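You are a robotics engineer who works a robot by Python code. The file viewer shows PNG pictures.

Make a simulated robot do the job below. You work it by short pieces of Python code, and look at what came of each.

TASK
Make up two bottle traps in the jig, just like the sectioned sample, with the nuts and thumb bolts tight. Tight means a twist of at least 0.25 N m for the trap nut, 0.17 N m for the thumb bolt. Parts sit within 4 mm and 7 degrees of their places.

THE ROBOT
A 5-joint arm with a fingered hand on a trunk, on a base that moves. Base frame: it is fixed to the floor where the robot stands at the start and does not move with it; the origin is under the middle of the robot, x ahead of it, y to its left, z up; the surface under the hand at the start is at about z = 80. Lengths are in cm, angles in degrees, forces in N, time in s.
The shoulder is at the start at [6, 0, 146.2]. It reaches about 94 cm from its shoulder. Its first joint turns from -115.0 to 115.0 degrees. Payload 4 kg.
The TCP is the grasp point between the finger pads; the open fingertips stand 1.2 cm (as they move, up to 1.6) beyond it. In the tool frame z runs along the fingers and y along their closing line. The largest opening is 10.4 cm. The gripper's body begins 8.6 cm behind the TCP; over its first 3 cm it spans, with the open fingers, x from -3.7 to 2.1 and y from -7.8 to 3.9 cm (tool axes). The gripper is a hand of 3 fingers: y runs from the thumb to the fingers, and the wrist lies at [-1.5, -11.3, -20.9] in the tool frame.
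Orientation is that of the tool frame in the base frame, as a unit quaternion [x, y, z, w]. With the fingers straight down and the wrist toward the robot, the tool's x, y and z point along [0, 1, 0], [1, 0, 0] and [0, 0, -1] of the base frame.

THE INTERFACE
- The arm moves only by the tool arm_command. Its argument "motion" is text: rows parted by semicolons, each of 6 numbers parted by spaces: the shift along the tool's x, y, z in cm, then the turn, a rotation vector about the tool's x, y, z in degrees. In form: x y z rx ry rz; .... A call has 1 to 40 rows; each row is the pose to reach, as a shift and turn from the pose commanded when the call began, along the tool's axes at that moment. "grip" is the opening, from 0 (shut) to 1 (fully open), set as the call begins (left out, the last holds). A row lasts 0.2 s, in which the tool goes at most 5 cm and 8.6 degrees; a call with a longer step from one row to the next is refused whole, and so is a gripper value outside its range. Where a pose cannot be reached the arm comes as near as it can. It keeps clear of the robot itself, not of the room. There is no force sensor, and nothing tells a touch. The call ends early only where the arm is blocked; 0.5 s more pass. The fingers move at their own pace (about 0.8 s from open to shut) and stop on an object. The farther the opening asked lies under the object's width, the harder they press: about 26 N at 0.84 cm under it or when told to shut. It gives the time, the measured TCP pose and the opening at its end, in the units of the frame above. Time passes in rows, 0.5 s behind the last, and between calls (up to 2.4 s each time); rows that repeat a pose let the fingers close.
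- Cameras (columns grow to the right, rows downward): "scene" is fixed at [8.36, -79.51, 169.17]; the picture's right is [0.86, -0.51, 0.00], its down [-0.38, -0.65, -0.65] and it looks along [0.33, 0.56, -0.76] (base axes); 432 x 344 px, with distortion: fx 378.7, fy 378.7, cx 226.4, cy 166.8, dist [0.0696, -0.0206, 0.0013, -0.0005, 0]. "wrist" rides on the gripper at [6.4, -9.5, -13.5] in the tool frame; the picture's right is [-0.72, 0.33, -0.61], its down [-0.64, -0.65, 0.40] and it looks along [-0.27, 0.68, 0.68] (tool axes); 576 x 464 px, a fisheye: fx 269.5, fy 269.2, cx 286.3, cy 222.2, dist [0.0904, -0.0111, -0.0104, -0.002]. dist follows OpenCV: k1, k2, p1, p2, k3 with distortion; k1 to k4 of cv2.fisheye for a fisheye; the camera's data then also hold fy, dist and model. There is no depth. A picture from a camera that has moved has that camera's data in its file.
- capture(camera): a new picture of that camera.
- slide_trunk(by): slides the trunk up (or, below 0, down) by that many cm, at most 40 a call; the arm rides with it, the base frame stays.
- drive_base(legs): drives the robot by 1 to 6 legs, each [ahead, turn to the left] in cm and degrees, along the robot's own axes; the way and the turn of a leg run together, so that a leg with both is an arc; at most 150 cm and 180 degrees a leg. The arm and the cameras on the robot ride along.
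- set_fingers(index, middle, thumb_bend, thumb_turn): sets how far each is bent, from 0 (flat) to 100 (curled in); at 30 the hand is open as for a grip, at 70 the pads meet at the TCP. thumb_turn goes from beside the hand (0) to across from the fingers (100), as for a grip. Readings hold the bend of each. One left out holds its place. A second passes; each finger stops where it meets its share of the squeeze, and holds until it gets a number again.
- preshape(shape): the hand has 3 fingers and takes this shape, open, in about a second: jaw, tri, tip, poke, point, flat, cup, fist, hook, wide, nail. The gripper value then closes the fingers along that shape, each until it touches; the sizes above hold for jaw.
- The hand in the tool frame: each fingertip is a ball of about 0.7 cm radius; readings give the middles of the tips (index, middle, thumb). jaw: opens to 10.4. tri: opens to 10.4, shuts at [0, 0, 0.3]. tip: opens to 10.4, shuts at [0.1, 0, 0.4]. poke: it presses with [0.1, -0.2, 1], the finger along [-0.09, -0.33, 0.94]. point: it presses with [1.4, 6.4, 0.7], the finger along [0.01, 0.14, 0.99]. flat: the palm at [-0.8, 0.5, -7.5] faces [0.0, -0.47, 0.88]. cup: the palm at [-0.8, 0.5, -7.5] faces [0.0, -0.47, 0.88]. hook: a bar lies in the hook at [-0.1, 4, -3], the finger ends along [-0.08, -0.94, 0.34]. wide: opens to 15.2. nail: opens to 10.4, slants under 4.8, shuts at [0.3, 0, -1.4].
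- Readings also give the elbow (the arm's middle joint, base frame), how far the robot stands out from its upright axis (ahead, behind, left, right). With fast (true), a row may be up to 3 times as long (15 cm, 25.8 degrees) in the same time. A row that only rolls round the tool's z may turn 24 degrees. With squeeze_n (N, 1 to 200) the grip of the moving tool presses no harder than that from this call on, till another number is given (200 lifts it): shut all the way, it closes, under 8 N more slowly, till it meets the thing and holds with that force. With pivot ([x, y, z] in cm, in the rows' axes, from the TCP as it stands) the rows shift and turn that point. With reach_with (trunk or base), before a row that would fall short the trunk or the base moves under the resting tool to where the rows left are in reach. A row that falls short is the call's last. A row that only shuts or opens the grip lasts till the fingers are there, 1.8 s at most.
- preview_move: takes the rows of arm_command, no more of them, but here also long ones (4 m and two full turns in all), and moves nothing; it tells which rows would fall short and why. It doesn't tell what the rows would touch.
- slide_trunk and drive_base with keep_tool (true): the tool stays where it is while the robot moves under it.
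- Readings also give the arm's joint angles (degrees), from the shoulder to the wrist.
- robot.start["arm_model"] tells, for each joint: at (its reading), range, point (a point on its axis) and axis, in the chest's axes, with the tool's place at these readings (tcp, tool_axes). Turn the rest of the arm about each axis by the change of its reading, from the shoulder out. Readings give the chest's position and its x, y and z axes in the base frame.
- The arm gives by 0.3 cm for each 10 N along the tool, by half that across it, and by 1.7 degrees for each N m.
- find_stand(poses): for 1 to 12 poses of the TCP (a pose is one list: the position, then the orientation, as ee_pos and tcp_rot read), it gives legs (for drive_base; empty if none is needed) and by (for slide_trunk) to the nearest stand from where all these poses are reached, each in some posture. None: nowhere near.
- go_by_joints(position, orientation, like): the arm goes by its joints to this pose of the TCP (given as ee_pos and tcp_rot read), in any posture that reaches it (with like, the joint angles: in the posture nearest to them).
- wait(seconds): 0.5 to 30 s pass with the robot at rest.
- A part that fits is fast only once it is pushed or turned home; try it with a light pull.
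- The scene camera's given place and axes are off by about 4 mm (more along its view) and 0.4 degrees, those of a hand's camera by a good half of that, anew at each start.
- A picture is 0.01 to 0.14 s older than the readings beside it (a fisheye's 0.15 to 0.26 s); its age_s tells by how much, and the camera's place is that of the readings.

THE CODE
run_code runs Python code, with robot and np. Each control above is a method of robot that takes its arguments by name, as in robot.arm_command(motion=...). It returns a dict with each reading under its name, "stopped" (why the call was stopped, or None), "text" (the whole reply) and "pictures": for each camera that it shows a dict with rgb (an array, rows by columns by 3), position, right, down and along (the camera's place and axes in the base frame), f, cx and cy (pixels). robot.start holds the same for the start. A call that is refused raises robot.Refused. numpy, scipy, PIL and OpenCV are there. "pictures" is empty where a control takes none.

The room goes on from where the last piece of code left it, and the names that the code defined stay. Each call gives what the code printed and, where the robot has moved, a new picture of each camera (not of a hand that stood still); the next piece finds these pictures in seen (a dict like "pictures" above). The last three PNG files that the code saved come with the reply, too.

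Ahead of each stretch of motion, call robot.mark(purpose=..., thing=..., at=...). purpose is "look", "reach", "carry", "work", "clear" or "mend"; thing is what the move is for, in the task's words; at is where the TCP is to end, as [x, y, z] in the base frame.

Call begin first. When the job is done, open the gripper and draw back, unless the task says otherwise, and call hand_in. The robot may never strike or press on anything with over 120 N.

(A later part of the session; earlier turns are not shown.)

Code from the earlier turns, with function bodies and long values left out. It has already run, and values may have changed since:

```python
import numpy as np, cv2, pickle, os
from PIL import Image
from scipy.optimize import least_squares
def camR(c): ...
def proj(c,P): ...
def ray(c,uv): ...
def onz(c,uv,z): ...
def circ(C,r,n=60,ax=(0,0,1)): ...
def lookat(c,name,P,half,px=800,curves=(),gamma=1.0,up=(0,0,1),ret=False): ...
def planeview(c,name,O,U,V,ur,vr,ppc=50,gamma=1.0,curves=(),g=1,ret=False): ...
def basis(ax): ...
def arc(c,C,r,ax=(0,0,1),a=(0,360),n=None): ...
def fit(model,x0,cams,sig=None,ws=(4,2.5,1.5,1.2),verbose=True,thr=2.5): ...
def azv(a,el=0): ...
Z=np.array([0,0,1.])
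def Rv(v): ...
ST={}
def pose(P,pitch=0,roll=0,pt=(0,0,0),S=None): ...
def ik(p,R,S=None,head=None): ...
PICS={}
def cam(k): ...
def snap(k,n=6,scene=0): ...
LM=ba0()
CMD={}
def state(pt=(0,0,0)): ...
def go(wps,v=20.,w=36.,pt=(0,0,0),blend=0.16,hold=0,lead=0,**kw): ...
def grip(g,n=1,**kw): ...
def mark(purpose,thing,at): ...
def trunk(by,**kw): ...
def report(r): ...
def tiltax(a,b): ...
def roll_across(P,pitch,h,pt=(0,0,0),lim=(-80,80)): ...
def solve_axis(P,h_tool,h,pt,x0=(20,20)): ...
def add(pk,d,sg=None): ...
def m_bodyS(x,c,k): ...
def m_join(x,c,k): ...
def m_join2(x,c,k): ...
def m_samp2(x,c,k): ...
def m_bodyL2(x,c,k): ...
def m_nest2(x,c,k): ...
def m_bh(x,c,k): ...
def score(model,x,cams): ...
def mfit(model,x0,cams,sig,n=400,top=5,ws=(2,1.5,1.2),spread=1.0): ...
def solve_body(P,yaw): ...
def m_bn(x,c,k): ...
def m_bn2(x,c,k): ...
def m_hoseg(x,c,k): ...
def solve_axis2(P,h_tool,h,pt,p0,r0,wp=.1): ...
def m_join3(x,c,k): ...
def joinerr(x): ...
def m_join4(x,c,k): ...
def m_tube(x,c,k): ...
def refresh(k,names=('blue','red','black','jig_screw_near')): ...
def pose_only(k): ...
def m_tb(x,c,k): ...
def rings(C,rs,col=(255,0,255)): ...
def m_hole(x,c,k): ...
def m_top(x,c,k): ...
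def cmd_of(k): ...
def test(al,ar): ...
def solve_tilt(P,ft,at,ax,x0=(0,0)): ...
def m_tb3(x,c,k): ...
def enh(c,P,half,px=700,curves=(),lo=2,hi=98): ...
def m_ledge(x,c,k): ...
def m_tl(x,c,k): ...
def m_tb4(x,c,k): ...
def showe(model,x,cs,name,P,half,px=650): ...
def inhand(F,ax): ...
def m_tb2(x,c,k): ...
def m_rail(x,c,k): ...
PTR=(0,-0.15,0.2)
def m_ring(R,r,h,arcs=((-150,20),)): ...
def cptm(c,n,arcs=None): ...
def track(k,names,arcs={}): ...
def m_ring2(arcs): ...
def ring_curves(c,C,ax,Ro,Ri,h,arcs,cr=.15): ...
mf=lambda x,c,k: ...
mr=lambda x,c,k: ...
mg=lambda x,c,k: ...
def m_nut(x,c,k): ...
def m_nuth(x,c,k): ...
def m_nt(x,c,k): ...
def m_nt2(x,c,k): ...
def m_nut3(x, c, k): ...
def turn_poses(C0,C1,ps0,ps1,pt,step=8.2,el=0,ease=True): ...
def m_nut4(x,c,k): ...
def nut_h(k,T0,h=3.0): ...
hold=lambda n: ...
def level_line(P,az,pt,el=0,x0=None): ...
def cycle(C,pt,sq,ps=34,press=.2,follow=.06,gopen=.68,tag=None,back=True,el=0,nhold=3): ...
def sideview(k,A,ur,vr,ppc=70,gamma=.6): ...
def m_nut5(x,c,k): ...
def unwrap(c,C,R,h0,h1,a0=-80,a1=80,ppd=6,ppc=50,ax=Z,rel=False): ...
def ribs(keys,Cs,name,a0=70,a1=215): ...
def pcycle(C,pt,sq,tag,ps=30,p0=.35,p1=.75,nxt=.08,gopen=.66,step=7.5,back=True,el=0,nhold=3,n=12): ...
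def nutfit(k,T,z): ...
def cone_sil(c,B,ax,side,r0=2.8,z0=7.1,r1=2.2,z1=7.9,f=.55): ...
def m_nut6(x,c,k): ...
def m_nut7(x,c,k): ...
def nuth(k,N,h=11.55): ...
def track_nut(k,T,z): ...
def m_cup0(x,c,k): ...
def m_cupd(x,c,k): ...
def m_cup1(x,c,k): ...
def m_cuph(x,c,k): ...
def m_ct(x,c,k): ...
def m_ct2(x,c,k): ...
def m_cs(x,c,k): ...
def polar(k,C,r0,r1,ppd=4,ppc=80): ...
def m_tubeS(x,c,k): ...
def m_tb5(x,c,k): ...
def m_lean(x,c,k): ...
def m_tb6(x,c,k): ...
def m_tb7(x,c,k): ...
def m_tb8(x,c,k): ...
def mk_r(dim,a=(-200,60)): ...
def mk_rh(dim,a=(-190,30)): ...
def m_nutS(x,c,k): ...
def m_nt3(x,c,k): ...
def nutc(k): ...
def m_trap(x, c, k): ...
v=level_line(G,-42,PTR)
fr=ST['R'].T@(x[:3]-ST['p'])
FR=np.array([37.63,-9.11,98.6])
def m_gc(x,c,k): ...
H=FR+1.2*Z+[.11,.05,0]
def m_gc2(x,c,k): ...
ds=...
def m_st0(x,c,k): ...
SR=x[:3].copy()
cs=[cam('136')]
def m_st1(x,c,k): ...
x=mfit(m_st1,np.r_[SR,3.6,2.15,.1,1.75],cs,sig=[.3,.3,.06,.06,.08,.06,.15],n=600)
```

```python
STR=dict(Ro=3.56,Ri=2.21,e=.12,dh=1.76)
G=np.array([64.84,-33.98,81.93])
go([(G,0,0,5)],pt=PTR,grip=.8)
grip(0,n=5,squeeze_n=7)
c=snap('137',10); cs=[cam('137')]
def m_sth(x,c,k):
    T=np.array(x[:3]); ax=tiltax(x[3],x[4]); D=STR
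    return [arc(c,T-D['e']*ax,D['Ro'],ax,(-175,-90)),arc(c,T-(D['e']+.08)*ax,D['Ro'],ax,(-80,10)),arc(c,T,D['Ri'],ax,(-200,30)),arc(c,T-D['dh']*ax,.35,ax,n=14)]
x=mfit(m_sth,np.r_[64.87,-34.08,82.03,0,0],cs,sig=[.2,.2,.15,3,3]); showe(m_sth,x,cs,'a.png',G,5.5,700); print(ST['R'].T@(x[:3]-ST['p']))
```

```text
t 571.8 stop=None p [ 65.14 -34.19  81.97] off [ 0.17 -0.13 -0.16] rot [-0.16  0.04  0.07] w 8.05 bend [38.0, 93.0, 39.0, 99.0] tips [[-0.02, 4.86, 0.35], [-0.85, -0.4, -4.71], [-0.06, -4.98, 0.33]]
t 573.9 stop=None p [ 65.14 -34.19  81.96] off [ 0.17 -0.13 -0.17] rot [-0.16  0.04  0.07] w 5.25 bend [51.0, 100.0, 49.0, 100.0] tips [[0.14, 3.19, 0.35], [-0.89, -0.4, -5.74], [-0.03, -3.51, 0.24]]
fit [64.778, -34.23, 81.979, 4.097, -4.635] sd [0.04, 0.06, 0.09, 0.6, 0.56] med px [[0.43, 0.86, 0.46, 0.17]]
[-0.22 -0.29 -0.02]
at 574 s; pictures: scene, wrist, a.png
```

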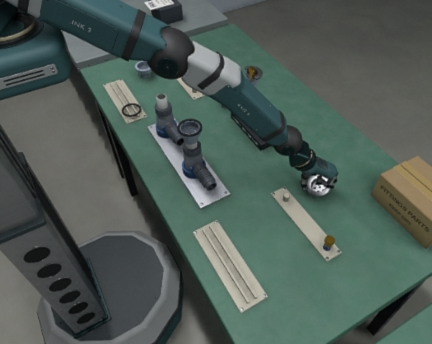

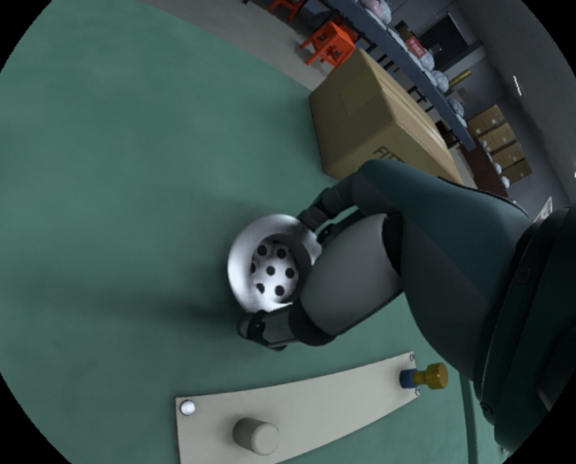

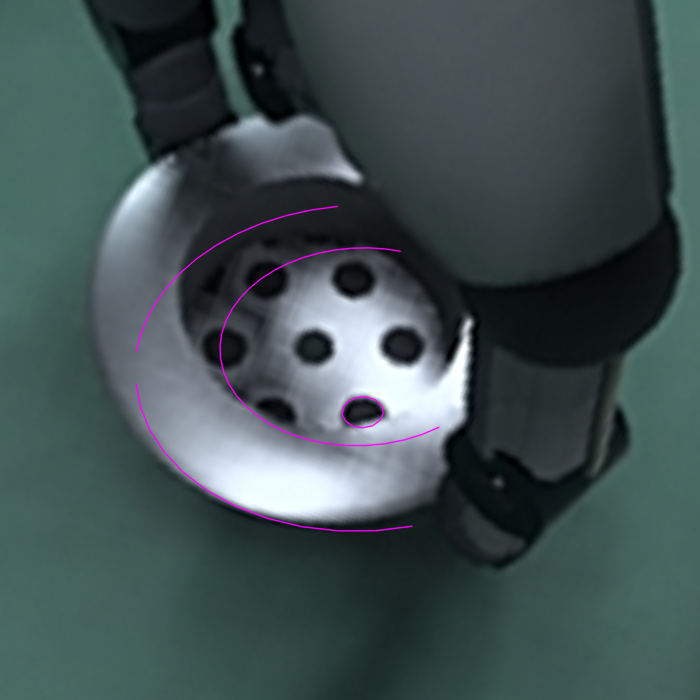

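```python
snap('137',10,scene=10); cs=[cam('137'),cam('s137')]
def m_sth2(x,c,k):
    T=np.array(x[:3]); ax=tiltax(x[3],x[4]); D=STR
    if c['model']=='radial': return [arc(c,T-D['e']*ax,D['Ro'],ax,(-90,70))]
    return [arc(c,T-D['e']*ax,D['Ro'],ax,(-175,10)),arc(c,T,D['Ri'],ax,(-200,30)),arc(c,T-D['dh']*ax,.35,ax,n=14)]
x=mfit(m_sth2,np.r_[64.9,-33.9,82.8,-15,15],cs[:1],sig=[.5,.5,.4,8,8],n=3000,top=10); showe(m_sth2,x,cs,'a.png',G,6,700)
print(ST['R'].T@(x[:3]-ST['p']),ST['R'].T@tiltax(x[3],x[4]))
```

```text
fit [65.361, -34.185, 82.787, -11.391, 8.43] sd [0.04, 0.05, 0.08, 0.68, 0.7] med px [[0.43, 0.14, 0.33]]
[ 0.12  0.19 -0.83] [ 0.02 -0.24 -0.97]
at 574 s; pictures: a.png
```

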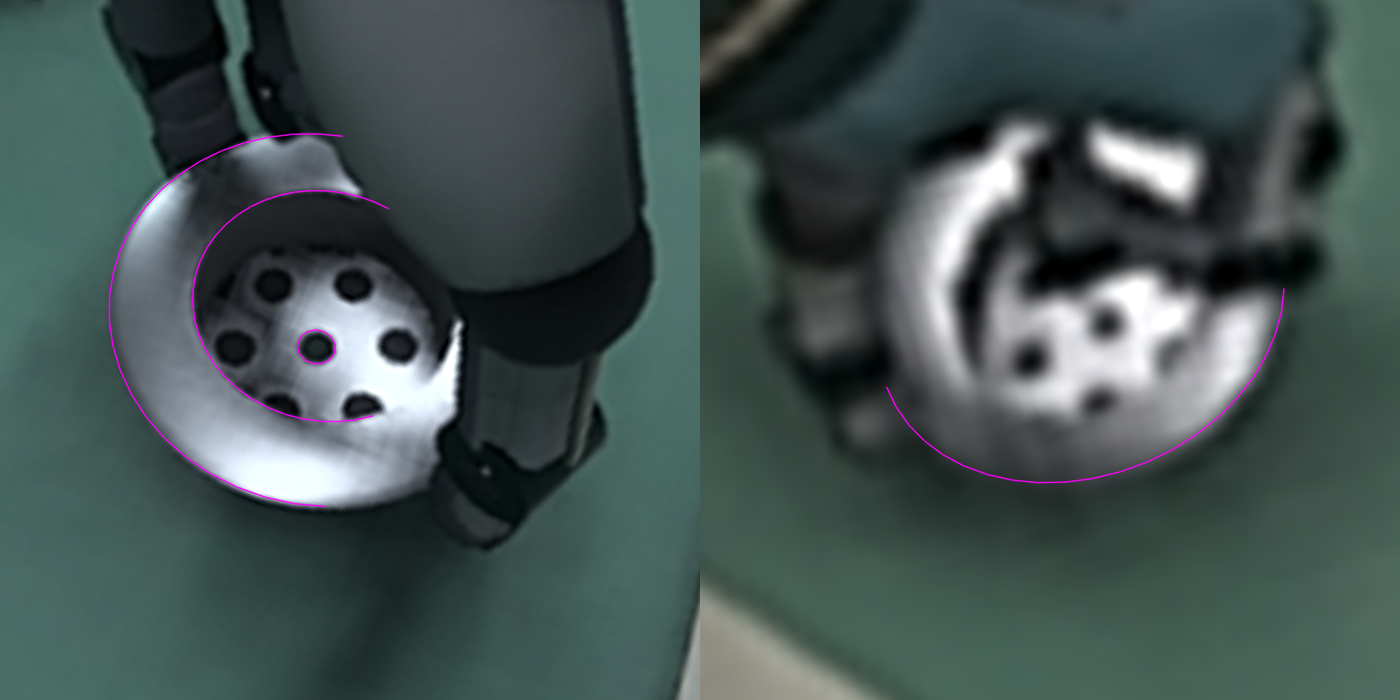

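```python
mark('mend','strainer',G+.3*Z)
grip(.66,n=2)
go([(G+[.05,-.03,.25],0,0,2)],pt=PTR,grip=.82,lead=1)
c=snap('138',12,scene=10); cs=[cam('138'),cam('s138')]
x=mfit(m_sth,np.r_[65.1,-34.2,82.0,0,0],cs[:1],sig=[.5,.5,.08,1,1],n=1500); showe(m_sth,x,cs,'a.png',G,6,700); print(ST['R'].T@(x[:3]-ST['p']))
```

```text
t 575.0 stop=None p [ 65.15 -34.2   81.98] off [ 0.18 -0.14 -0.15] rot [-0.16  0.04  0.07] w 6.78 bend [43.0, 94.0, 43.0, 100.0] tips [[-0.03, 4.1, 0.4], [-0.91, -0.44, -4.77], [0.0, -4.27, 0.25]]
t 576.6 stop=None p [ 65.14 -34.17  82.19] off [ 0.12 -0.08 -0.19] rot [0.   0.   0.07] w 8.33 bend [37.0, 93.0, 38.0, 99.0] tips [[0.03, 5.01, 0.37], [-0.88, -0.45, -4.69], [0.04, -5.11, 0.29]]
fit [66.069, -34.35, 82.001, 0.007, -0.265] sd [0.03, 0.04, 0.06, 0.51, 0.43] med px [[0.53, 0.26, 0.13, 0.17]]
[0.33 0.89 0.19]
at 577 s; pictures: scene, wrist, a.png
```

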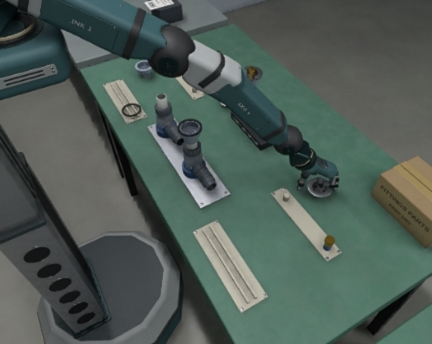

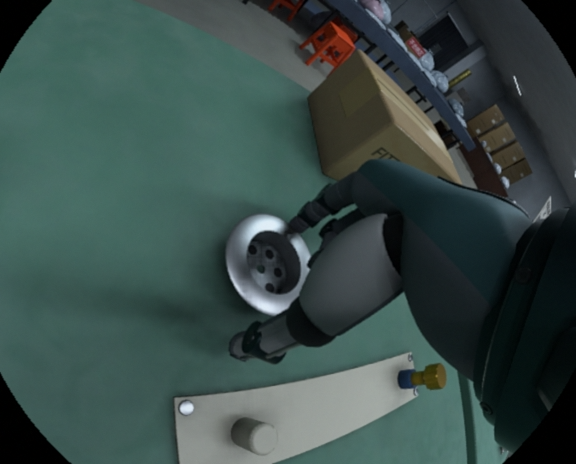

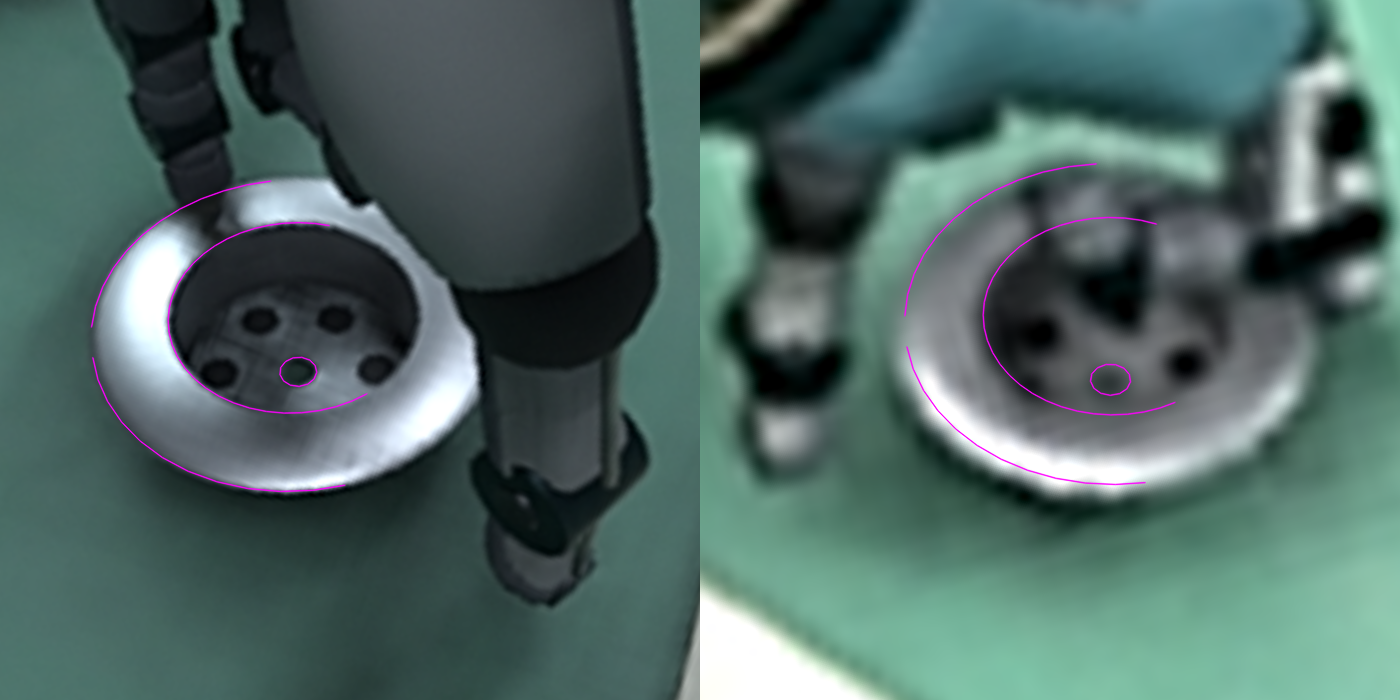

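```python
d=ST['R']@np.array([.33,.89+.15,0]); G=G+[.05,-.03,.25]+[d[0],d[1],0]
go([(G,0,0,3)],pt=PTR,grip=.74)
c=snap('139',8); cs=[cam('139')]
x=mfit(m_sth,np.r_[66.07,-34.35,82.0,0,0],cs[:1],sig=[.2,.2,.1,1,1],n=500); q=ST['R'].T@(x[:3]-ST['p']); print(q)
if .1<q[2]<.36:
    grip(0,n=5,squeeze_n=4)
    c=snap('140',10); cs=[cam('140')]
    x=mfit(m_sth,np.r_[x[:3],0,0],cs,sig=[.2,.2,.2,4,4],n=800); print(ST['R'].T@(x[:3]-ST['p']))
showe(m_sth,x,cs,'a.png',G,5.5,700)
```

```text
t 578.5 stop=None p [ 66.09 -34.45  82.34] off [ 0.01 -0.11 -0.04] rot [ 0.16 -0.04 -0.2 ] w 7.04 bend [42.0, 95.0, 43.0, 100.0] tips [[-0.09, 4.2, 0.38], [-0.91, -0.37, -5.13], [-0.07, -4.37, 0.26]]
fit [66.345, -34.248, 82.03, 0.054, 0.09] sd [0.03, 0.04, 0.07, 0.48, 0.45] med px [[0.38, 0.32, 0.16, 0.24]]
[0.3  0.11 0.31]
t 580.1 stop=None p [ 66.1  -34.45  82.37] off [ 0.02 -0.11 -0.01] rot [ 0.16 -0.04 -0.2 ] w 6.47 bend [45.0, 98.0, 44.0, 100.0] tips [[0.01, 3.92, 0.43], [-0.85, -0.45, -5.42], [-0.05, -4.1, 0.28]]
fit [66.324, -34.218, 82.064, -0.215, -0.242] sd [0.04, 0.05, 0.08, 0.53, 0.53] med px [[0.43, 0.25, 0.17, 0.15]]
[0.31 0.07 0.31]
at 580 s; pictures: scene, wrist, a.png
```

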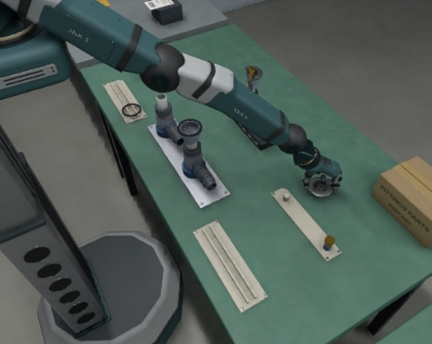

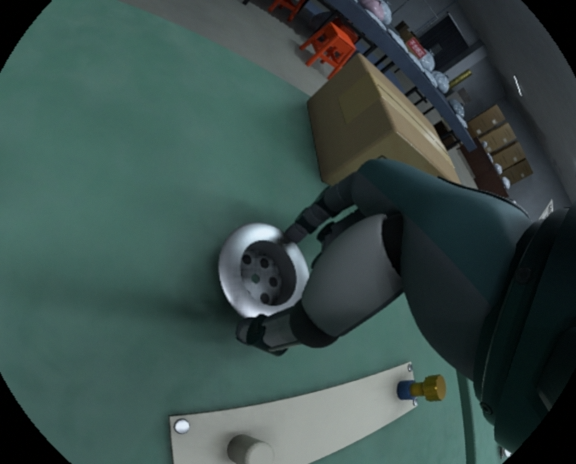

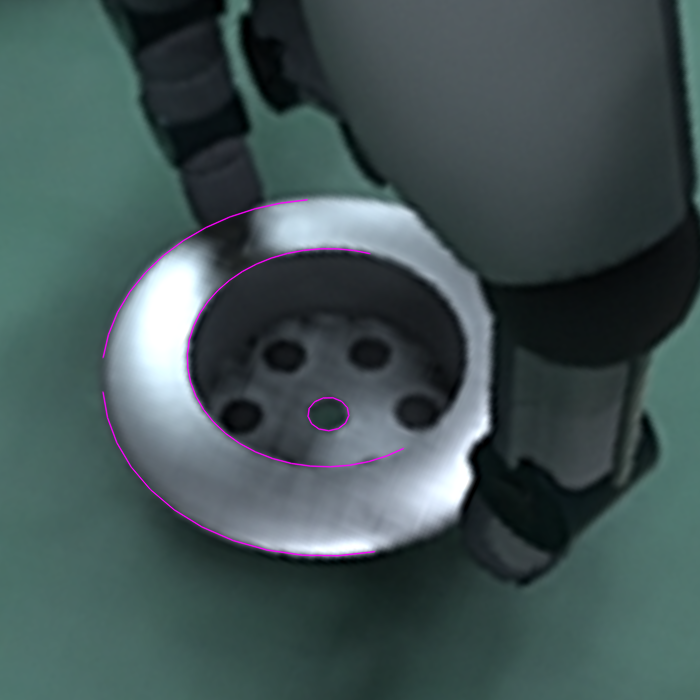

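```python
fs=ST['R'].T@(x[:3]-ST['p']); S0=state(fs)[:3]
mark('carry','strainer',FR+1*Z)
go([(S0+[-.8,.5,3.0],0,0,7)],pt=fs)
c=snap('141',10); cs=[cam('141')]
x=mfit(m_sth,np.r_[ST['p']+ST['R']@fs,0,0],cs,sig=[.2,.2,.2,5,5],n=1200); print(ST['R'].T@(x[:3]-ST['p']))
showe(m_sth,x,cs,'a.png',x[:3],5.5,600)
```

```text
t 581.8 stop=None p [ 65.37 -33.88  85.23] off [ 0.09 -0.04 -0.15] rot [ 0.16 -0.04 -0.22] w 3.54 bend [58.0, 93.0, 56.0, 100.0] tips [[0.05, 2.29, 0.45], [-0.92, -0.38, -4.73], [0.01, -2.66, 0.31]]
fit [65.381, -33.345, 84.531, 11.599, -6.99] sd [0.04, 0.05, 0.1, 0.64, 0.59] med px [[0.13, 0.86, 0.54, 0.4]]
[ 0.46 -0.27  0.7 ]
at 582 s; pictures: scene, wrist, a.png
```

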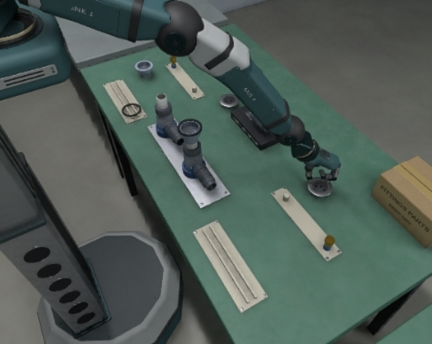

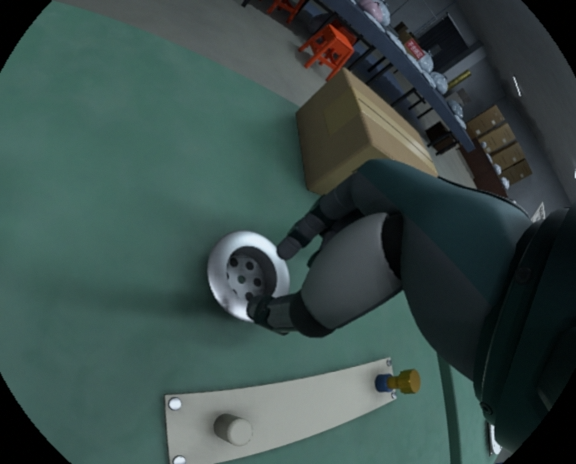

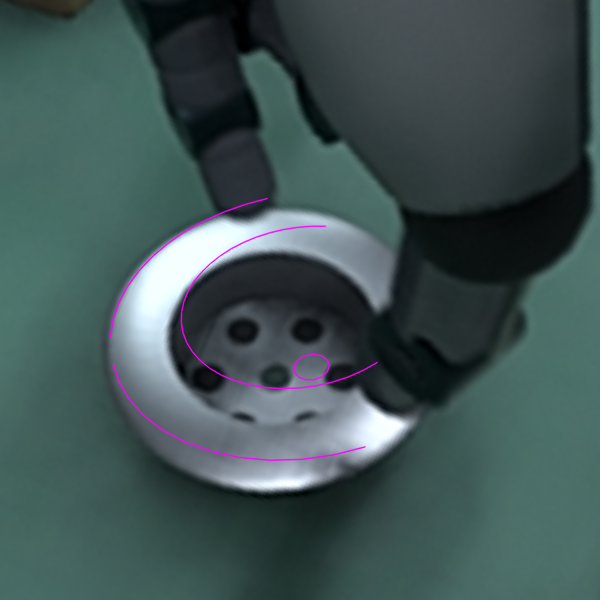

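```python
x=mfit(m_sth,np.r_[66.2,-34.2,82.02,0,0],cs,sig=[.6,.6,.06,.7,.7],n=2500); SR=x[:3].copy(); off=ST['p']-CMD['p']
mark('mend','strainer',SR)
robot.preshape(shape='jaw')
PTS=(-.2,-.1,.10)
G=SR-[.08,-.08,-.1]; G[2]=82.13
go([(G+1.2*Z,-.8,0,4),(G,-.8,0,3)],pt=PTS,grip=.78)
c=snap('142',12); cs=[cam('142')]
x=mfit(m_sth,np.r_[SR,0,0],cs[:1],sig=[.2,.2,.1,.7,.7],n=600); q=ST['R'].T@(x[:3]-ST['p']); print(q)
showe(m_sth,x,cs,'a.png',G,5.5,700)
```

```text
fit [66.347, -34.074, 82.008, 0.136, -0.1] sd [0.02, 0.03, 0.05, 0.46, 0.4] med px [[0.53, 0.17, 0.11, 0.09]]
t 586.1 stop=None p [ 66.48 -33.89  82.04] off [ 0.03 -0.02 -0.19] rot [ 0.14  0.01 -0.17] w 8.14 bend [39.0, 39.0, 39.0, 99.0] tips [[0.62, 4.79, 0.41], [-1.06, 4.73, 0.39], [-0.09, -4.82, 0.21]]
fit [66.327, -34.162, 82.039, 0.031, -0.183] sd [0.03, 0.04, 0.06, 0.47, 0.41] med px [[0.97, 0.35, 0.25, 0.09]]
[-0.31  0.01  0.  ]
at 586 s; pictures: scene, wrist, a.png
```

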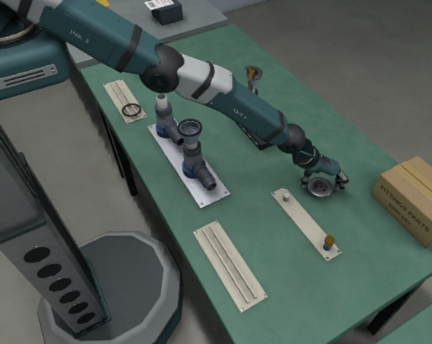

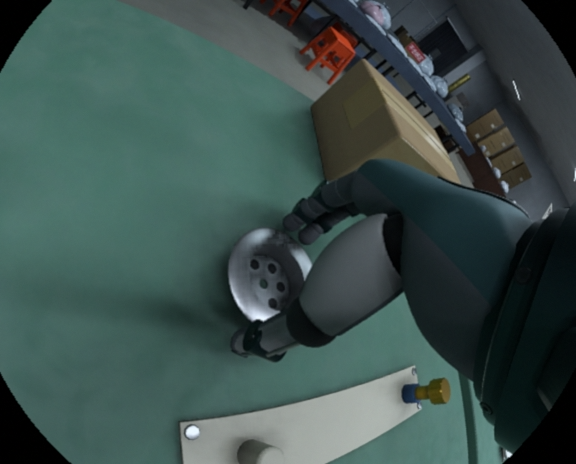

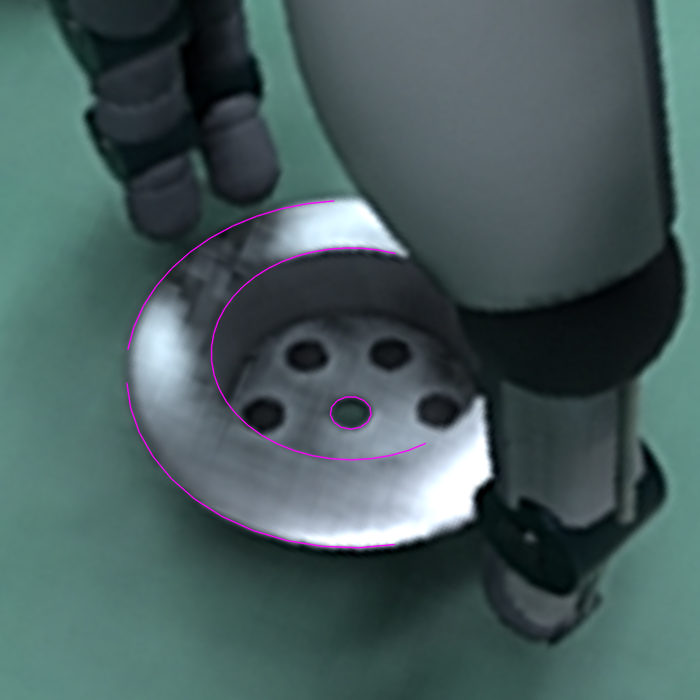

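```python
def relpose(k0,k1,planez=80.3):
    # matches table texture and board features between two hand pictures -> true shift of the camera
    c0,c1=cam(k0),cam(k1)
    g0=cv2.GaussianBlur(c0['f32'].mean(2),(0,0),.7); g1=cv2.GaussianBlur(c1['f32'].mean(2),(0,0),.7)
    out=[]
    for P in PTSL:
        P=np.array(P,float); t0=lookat(c0,None,P,1.6,64); t1=lookat(c1,None,P,1.6,64)
        a=t0['rgb'].mean(2).astype(np.float32); b=t1['rgb'].mean(2).astype(np.float32); w=np.eye(2,3,dtype=np.float32)
        try: cc,w=cv2.findTransformECC(a,b,w,cv2.MOTION_TRANSLATION,(3,100,1e-6),None,3)
        except Exception as e: continue
        uv=np.array([31.5,31.5])+w[:,2]; out.append((P,proj(c1,c1['position']+20*ray(t1,uv)[0])[0],cc))
    f=lambda d:np.concatenate([(proj(dict(c1,position=c1['position']+d[:3],**dict(zip(('right','down','along'),camR(c1)@Rv(d[3:]).T))),P)[0]-uv)/.15 for P,uv,cc in out]+[d[:3]/.2,d[3:]/.1])
    S=least_squares(f,np.zeros(6),loss='soft_l1'); p1=PICS[k1]['st']['p']; d=S.x
    return p1+d[:3]+(Rv(d[3:])-np.eye(3))@(p1-c1['position']),len(out),np.abs(S.fun).mean()
c0=cam('137')
PTSL=[LM['tubeb_screw_fl'],LM['bolt_top']-.7*Z,[55.6,-50,81.3],onz(c0,(258,438),82.6),onz(c0,(325,186),80.1),onz(c0,(411,355),80.4),onz(c0,(176,398),80.4),onz(c0,(311,92),91)]
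for k in ('137','138','139','140','142'): print(k,PICS[k]['st']['p'],relpose('137',k))
```

```text
137 [ 65.14 -34.19  81.96] (array([ 65.14, -34.19,  81.96]), 8, np.float64(6.519588932941898e-08))
138 [ 65.14 -34.17  82.19] (array([ 65.17, -34.21,  82.08]), 8, np.float64(1.0719808579582513))
139 [ 66.09 -34.45  82.34] (array([ 65.86, -34.59,  81.91]), 8, np.float64(11.494591257853484))
140 [ 66.1  -34.45  82.37] (array([ 65.88, -34.59,  81.91]), 8, np.float64(11.357899009060851))
142 [ 66.48 -33.89  82.04] (array([ 65.99, -34.04,  82.12]), 8, np.float64(17.21112817419449))
at 586 s; pictures: none, as the robot has not moved
```

```python
def spots(k,T):
    c=cam(k); F=np.array(T)-STR['dh']*Z; ppc=40; u=np.arange(-2.2,2.2,1/ppc); X,Y=np.meshgrid(u,u)
    P=np.stack([F[0]+X.ravel(),F[1]+Y.ravel(),np.full(X.size,F[2])],1); uv=proj(c,P).astype(np.float32).reshape(X.shape+(2,))
    g=cv2.remap(c['f32'].mean(2),uv[...,0],uv[...,1],cv2.INTER_CUBIC)
    sc=[np.mean([g[int((2.2+1.42*np.sin(np.radians(a+60*i)))*ppc),int((2.2+1.42*np.cos(np.radians(a+60*i)))*ppc)] for i in range(6)]) for a in range(60)]
    return int(np.argmin(sc))
def mk_sp(vis):
    def m(x,c,k):
        T=np.array(x[:3]); F=T-x[6]*Z
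        return [arc(c,F+x[4]*azv(x[3]+60*i),x[5],n=14) for i in vis]+[arc(c,F,.35,n=14),arc(c,T,x[7],a=(-200,30))]
    return m
def visible(c,T,ph):
    o=[]
    for i in range(6):
        P=np.array(T)-STR['dh']*Z+1.42*azv(ph+60*i); Q=onz(c,proj(c,P),T[2])
        if np.linalg.norm((Q-T)[:2])<1.9: o.append(i)
    return o
ims=[]
for k,T in (('136',[64.87,-34.075,82.01]),('138',[66.07,-34.35,82.0]),('139',[66.345,-34.25,82.03]),('142',[66.33,-34.16,82.04])):
    c=cam(k); ph=spots(k,T); m=mk_sp(visible(c,T,ph))
    if k=='136': x=fit(m,np.r_[T,ph,1.42,.33,1.76,2.21],[c],sig=[.1,.1,.001,5,.1,.05,.1,.05],ws=(2,1.5,1.2)); D=x[4:].copy()
    else: x=fit(m,np.r_[T,ph,D],[c],sig=[.3,.3,.3,5,.001,.03,.001,.001],ws=(2,1.5,1.2))
    st=PICS[k]['st']; print(k,st['p'][2],st['R'].T@(x[:3]-st['p'])); ims.append(enh(c,x[:3],3.5,450,curves=m(x,c,0))[1])
Image.fromarray(np.hstack(ims)).save('a.png')
```

```text
fit [64.87, -34.074, 82.01, 25.32, 1.49, 0.368, 1.781, 2.213] sd [0.01, 0.01, 0.0, 0.43, 0.01, 0.01, 0.03, 0.01] med px [[0.09, 0.06, 0.06, 0.1, 0.16, 0.15]]
136 84.56 [ 0.13 -0.25  2.55]
fit [66.073, -34.359, 81.987, 34.623, 1.49, 0.383, 1.781, 2.213] sd [0.04, 0.05, 0.08, 1.04, 0.0, 0.02, 0.0, 0.0] med px [[0.65, 0.53, 0.72, 0.22, 0.14]]
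138 82.19 [0.32 0.9  0.2 ]
fit [66.321, -34.198, 82.105, 26.232, 1.49, 0.371, 1.781, 2.213] sd [0.02, 0.04, 0.06, 0.43, 0.0, 0.01, 0.0, 0.0] med px [[0.17, 0.12, 0.09, 0.07, 0.16, 0.14]]
139 82.34 [0.33 0.07 0.24]
fit [66.337, -34.18, 82.016, 26.219, 1.49, 0.37, 1.781, 2.213] sd [0.03, 0.05, 0.07, 0.54, 0.0, 0.01, 0.0, 0.0] med px [[0.11, 0.05, 0.08, 0.07, 0.28]]
142 82.04 [-0.32  0.02  0.02]
at 586 s; pictures: a.png
```

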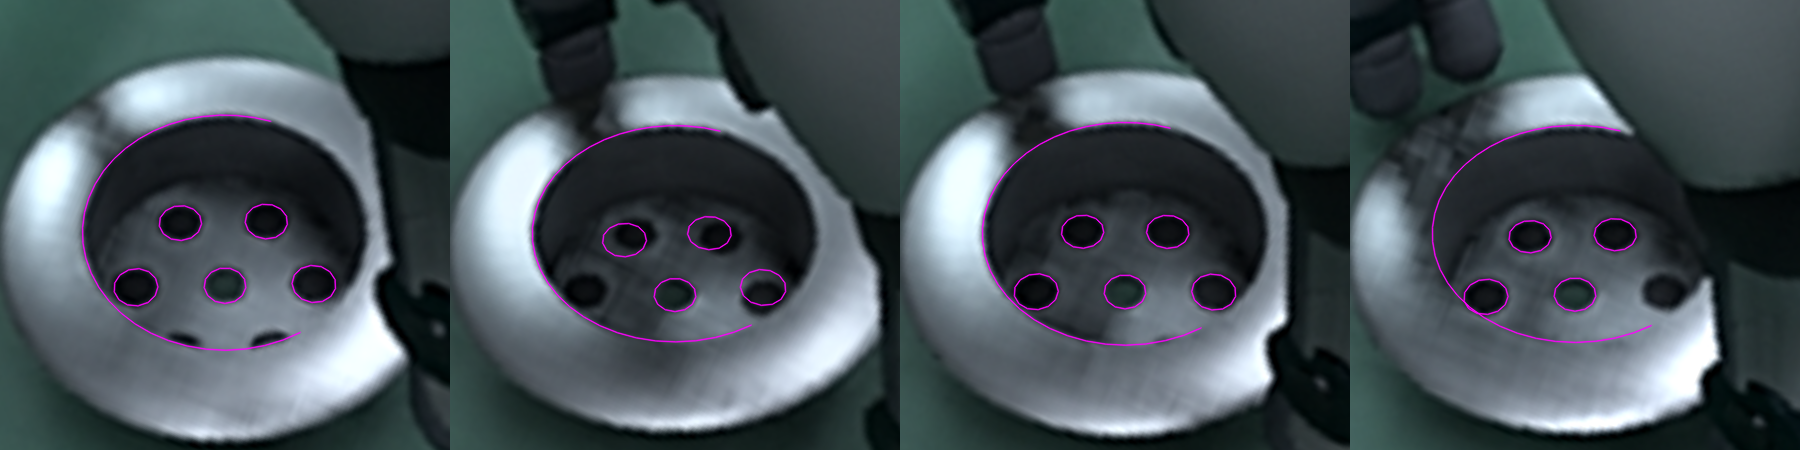

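```python
STR['dh']=1.78
G=G+[0,0,.1]
go([(G,-.8,0,1)],pt=PTS)
grip(0,n=6,squeeze_n=6)
c=snap('143',12); cs=[cam('143')]
def m_sth3(x,c,k):
    T=np.array(x[:3]); ax=tiltax(x[3],x[4]); D=STR; F=T-D['dh']*ax; u,w,_=basis(ax); o=[]
    for i in VIS: a=np.radians(x[5]+60*i); o.append(arc(c,F+1.49*(np.cos(a)*u+np.sin(a)*w),.37,ax,n=12))
    return o+[arc(c,T-D['e']*ax,3.55,ax,(-175,-90)),arc(c,T-(D['e']+.08)*ax,3.55,ax,(-80,10)),arc(c,T,D['Ri'],ax,(-200,30)),arc(c,F,.35,ax,n=14)]
VIS=visible(cs[0],[66.33,-34.17,82.03],26)
x=mfit(m_sth3,np.r_[66.33,-34.17,82.05,0,0,26],cs,sig=[.2,.2,.2,4,4,3],n=1500); print(ST['R'].T@(x[:3]-ST['p']))
showe(m_sth3,x,cs,'a.png',G,5.5,700)
```

```text
t 587.2 stop=None p [ 66.49 -33.9   82.07] off [ 0.04 -0.03 -0.26] rot [ 0.14  0.01 -0.17] w 8.14 bend [39.0, 39.0, 39.0, 99.0] tips [[0.62, 4.79, 0.41], [-1.06, 4.73, 0.39], [-0.09, -4.82, 0.21]]
t 589.3 stop=None p [ 66.5  -33.91  82.09] off [ 0.05 -0.04 -0.24] rot [ 0.14  0.01 -0.17] w 6.51 bend [45.0, 45.0, 45.0, 99.0] tips [[0.62, 4.0, 0.42], [-1.17, 3.9, 0.36], [0.06, -4.09, 0.26]]
fit [66.381, -34.223, 82.031, 0.021, -0.073, 25.884] sd [0.03, 0.04, 0.07, 0.47, 0.35, 0.49] med px [[0.06, 0.05, 0.05, 0.11, 0.69, 0.09, 0.28, 0.18]]
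[-0.33  0.06  0.06]
at 589 s; pictures: scene, wrist, a.png
```

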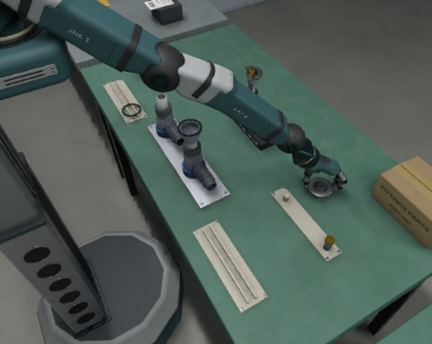

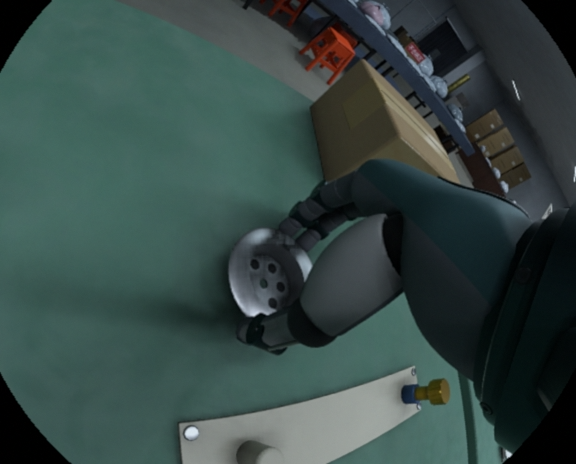

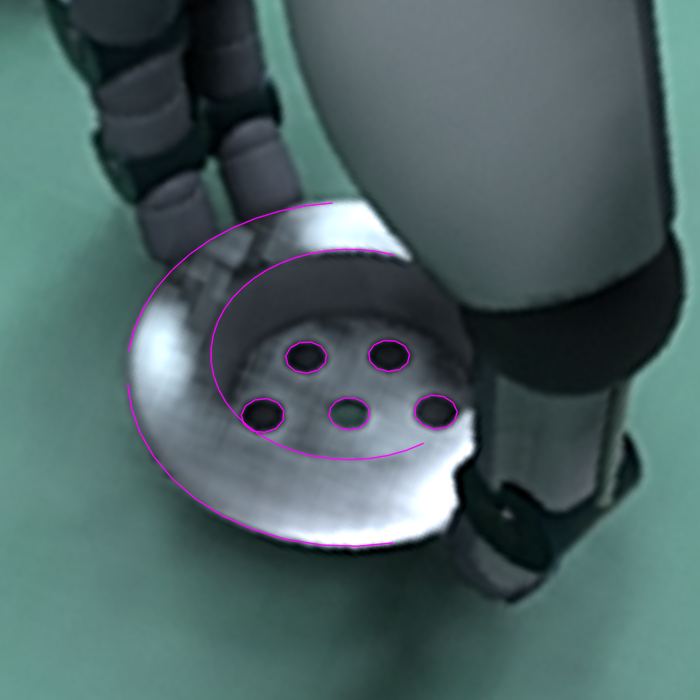

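```python
fs=ST['R'].T@(x[:3]-ST['p']); S0=state(fs)[:3]; ph=x[5]
mark('carry','strainer',FR+1*Z)
go([(S0+[0,0,1.2],-.8,0,3)],pt=fs)
c=snap('144',12); cs=[cam('144')]
x=mfit(m_sth3,np.r_[ST['p']+ST['R']@fs,0,0,ph],cs,sig=[.2,.2,.3,4,4,3],n=1500); print(ST['R'].T@(x[:3]-ST['p']))
showe(m_sth3,x,cs,'a.png',x[:3],5.5,600)
```

```text
t 590.7 stop=None p [ 66.69 -33.9   83.46] off [ 0.24 -0.03 -0.07] rot [ 0.09 -0.15 -0.17] w 6.50 bend [45.0, 45.0, 45.0, 99.0] tips [[0.62, 4.0, 0.42], [-1.17, 3.9, 0.36], [0.06, -4.09, 0.26]]
fit [66.473, -34.308, 83.114, -0.498, -1.55, 25.598] sd [0.03, 0.04, 0.07, 0.49, 0.36, 0.54] med px [[0.16, 0.11, 0.04, 0.15, 0.74, 0.25, 0.25, 0.39]]
[-0.46  0.02  0.35]
at 591 s; pictures: scene, wrist, a.png
```

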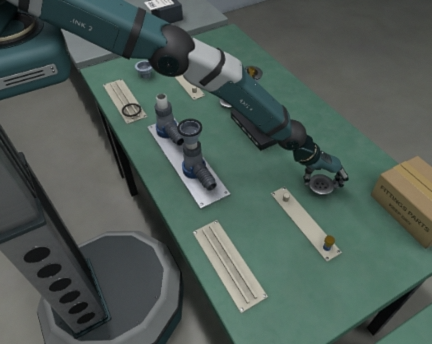

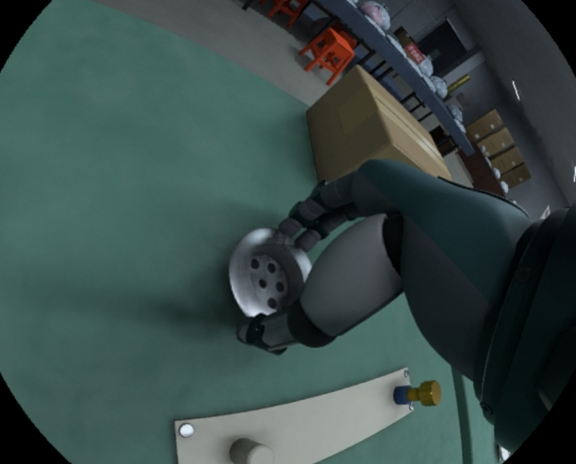

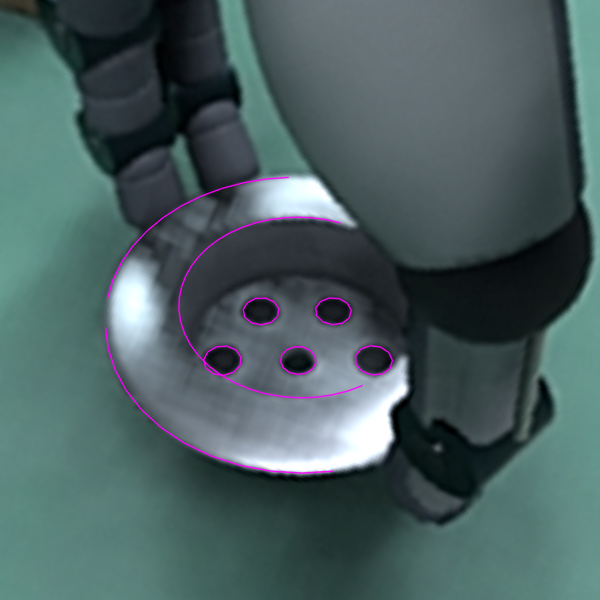

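```python
def rawcmp(k0,k1,box,name='a.png',z=7):
    x0,y0,x1,y1=box; a=PICS[k0]['f32'][y0:y1,x0:x1].mean(2); b=PICS[k1]['f32'][y0:y1,x0:x1].mean(2); b=b*a.mean()/b.mean()
    im=np.stack([a,b,b],-1); im=np.clip(im/np.percentile(a,97)*255,0,255).astype(np.uint8)
    Image.fromarray(cv2.resize(im,None,fx=z,fy=z,interpolation=cv2.INTER_CUBIC)).save(name)
def blobs(k,pts,r=5):
    g=PICS[k]['f32'].mean(2); o=[]
    for p in pts:
        p=np.array(p,float)
        for it in range(4):
            s=cv2.getRectSubPix(g.astype(np.float32),(2*r+1,2*r+1),tuple(p)); w=np.clip((s.min()+np.percentile(s,85))/2-s,0,None); yy,xx=np.mgrid[-r:r+1,-r:r+1]; w=w*(np.hypot(xx,yy)<=r); p=p+[(w*xx).sum()/w.sum(),(w*yy).sum()/w.sum()]
        o.append(p)
    return np.array(o)
pp=[proj(cam('144'),P.mean(0))[0] for P in m_sth3(x,cam('144'),0)[:len(VIS)]]
a,b=blobs('143',pp),blobs('144',pp); print(np.round(b-a,2)); print(np.sqrt(((b-b.mean(0))**2).sum()/((a-a.mean(0))**2).sum()))
rawcmp('143','144',(215,205,335,355),z=6)
```

```text
[[ 0.07 -0.02]
 [-0.49  0.15]
 [-0.74  0.03]
 [-0.38 -0.01]]
0.9950180664129964
at 591 s; pictures: a.png
```

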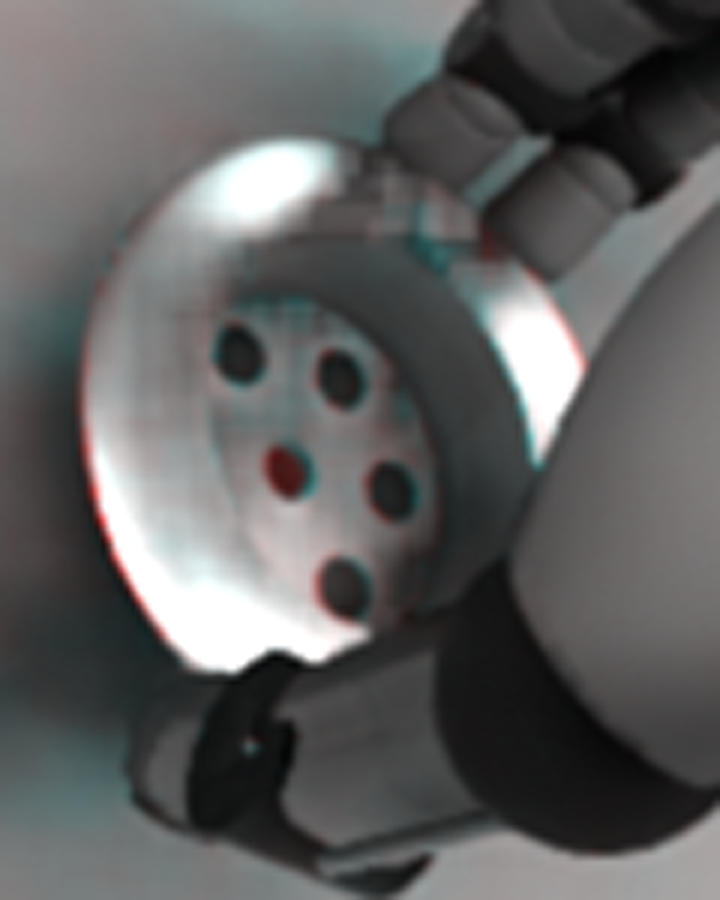

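```python
go([((61,-26.5,84.6),-.8,0),((47.5,-17,85.0),-.8,0)],pt=fs,v=15,blend=.22)
c=snap('145',12)
b2=blobs('145',pp); print(np.round(b2-b,2)); print(np.sqrt(((b2-b2.mean(0))**2).sum()/((b-b.mean(0))**2).sum()))
rawcmp('144','145',(215,205,335,355),z=5)
```

```text
t 594.0 stop=None p [ 47.85 -16.56  85.01] off [ 0.27  0.11 -0.05] rot [ 0.38  0.22 -0.06] w 0.00 bend [69.0, 71.0, 70.0, 100.0] tips [[0.6, 0.48, 0.55], [-1.07, 0.37, 0.35], [0.03, -0.74, 0.31]]
[[  8.54   1.62]
 [ -0.85 -12.61]
 [ -5.89   0.09]
 [  4.72   5.74]]
0.6189412486014789
at 594 s; pictures: scene, wrist, a.png
```

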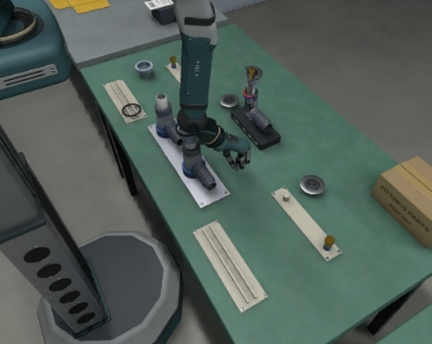

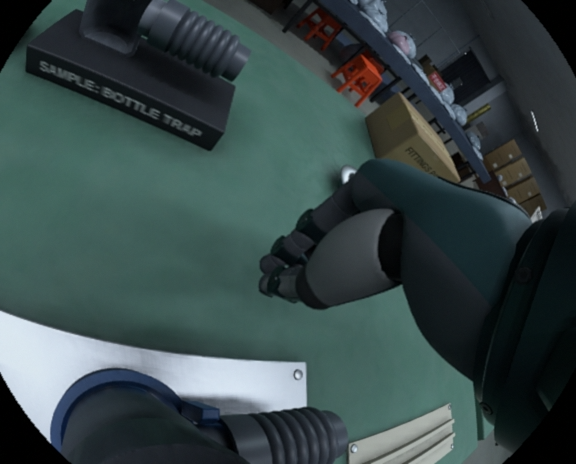

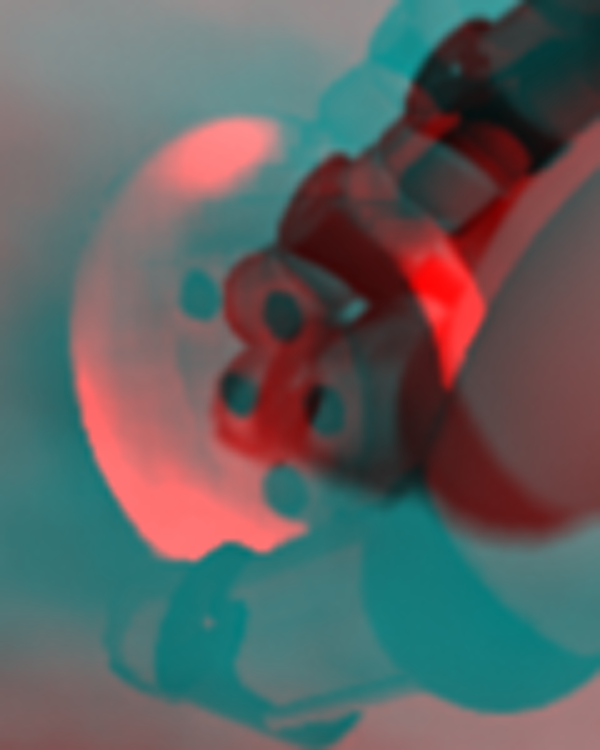

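```python
def handplane(k,xp,ppc=55,ur=(-7,7),vr=(-2,7)):
    c=cam(k); st=PICS[k]['st']; R=st['R']; d=dict(c); f=c['f32']; f=f+.8*(f-cv2.GaussianBlur(f,(0,0),1.0)); d['rgb']=np.clip(f*1.8,0,255).astype(np.uint8)
    cv=[circ(st['p']+R@np.array([xp,t[1],t[2]]),.05,10,ax=R[:,0]) for t in st['fingertips']]
    return planeview(d,None,st['p']+xp*R[:,0],R[:,1],-R[:,2],ur,vr,ppc=ppc,gamma=.7,g=1,ret=True,curves=cv)
ims=[]
for k in ('143','137','69'):
    ims.append(np.hstack([handplane(k,0,ur=(-7.5,0)),handplane(k,.6 if k!='137' else .1,ur=(0,7.5))]))
Image.fromarray(np.vstack(ims)).save('a.png')
```

```text
at 594 s; pictures: a.png
```

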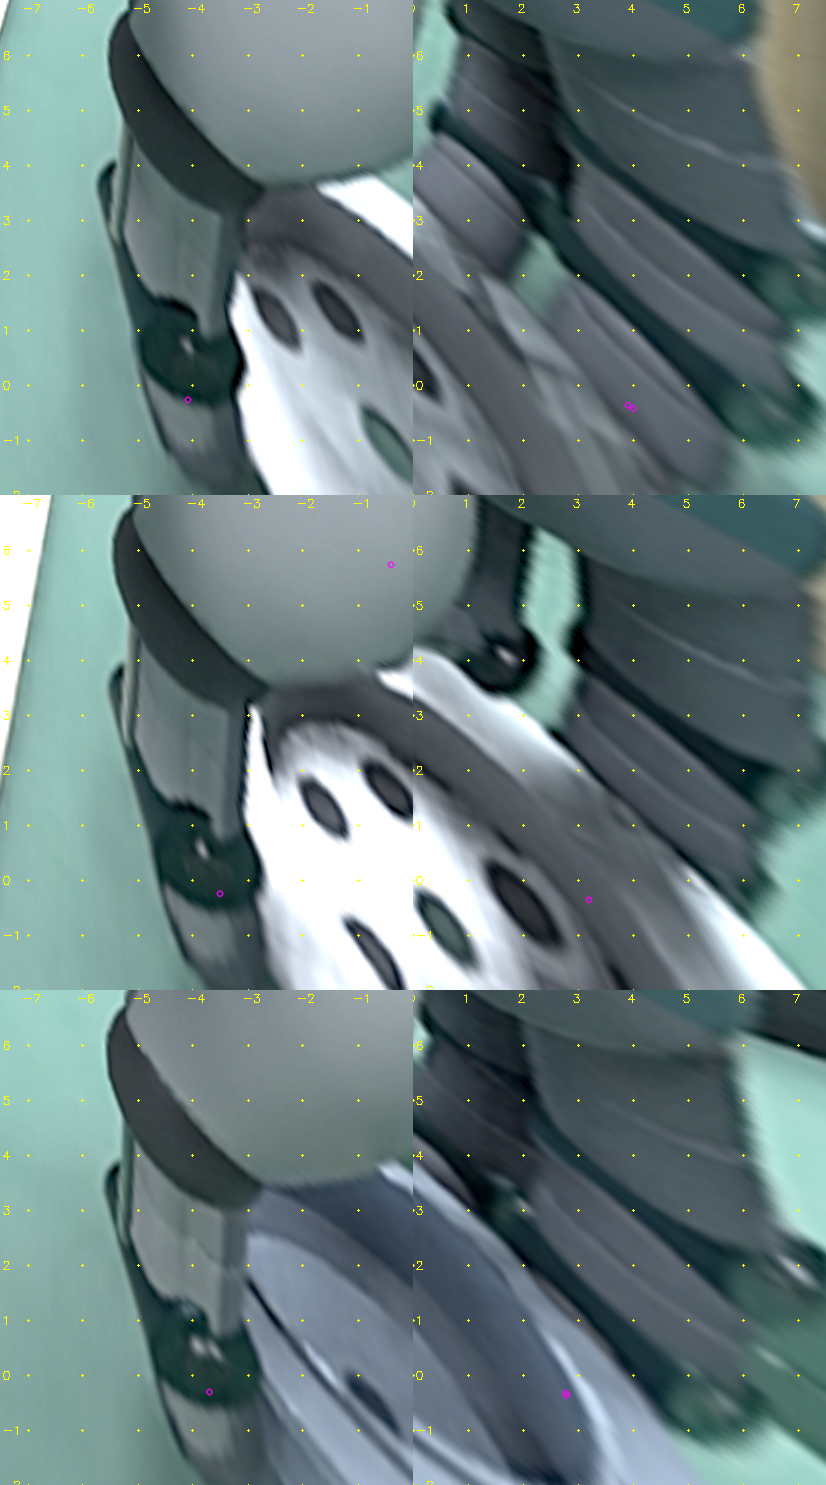

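```python
ims=[]
for k in ('s79','s82','s80'):
    ims.append(np.hstack([handplane(k,0,ur=(-7.5,0),vr=(-2,6.5),ppc=60),handplane(k,-1.1,ur=(0,8.5),vr=(-2,6.5),ppc=60)]))
    print(k,PICS[k]['st']['fingertips'])
def handplane(k,xp,ppc=55,ur=(-7,7),vr=(-2,7),gain=1.1):
    c=cam(k); st=PICS[k]['st']; R=st['R']; d=dict(c); f=c['f32']; f=f+1.0*(f-cv2.GaussianBlur(f,(0,0),1.0)); d['rgb']=np.clip(f*gain,0,255).astype(np.uint8)
    cv=[circ(st['p']+R@np.array([xp,t[1],t[2]]),.55,30,ax=R[:,0]) for t in st['fingertips']]
    return planeview(d,None,st['p']+xp*R[:,0],R[:,1],-R[:,2],ur,vr,ppc=ppc,gamma=.8,g=1,ret=True,curves=cv)
ims=[np.hstack([handplane(k,0,ur=(-7.5,0),vr=(-2,6.5),ppc=60),handplane(k,-1.1,ur=(0,8.5),vr=(-2,6.5),ppc=60)]) for k in ('s79','s82','s80')]
Image.fromarray(np.vstack(ims)).save('a.png')
```

```text
s79 [[0.61, 4.95, 0.45], [-1.12, 5.06, 0.4], [0.03, -5.21, 0.3]]
s82 [[0.59, 3.64, 0.35], [-1.07, 3.62, 0.5], [0.05, -4.07, 0.33]]
s80 [[0.57, 3.04, 0.37], [-1.08, 3.13, 0.42], [0.01, -3.1, 0.33]]
at 594 s; pictures: a.png
```

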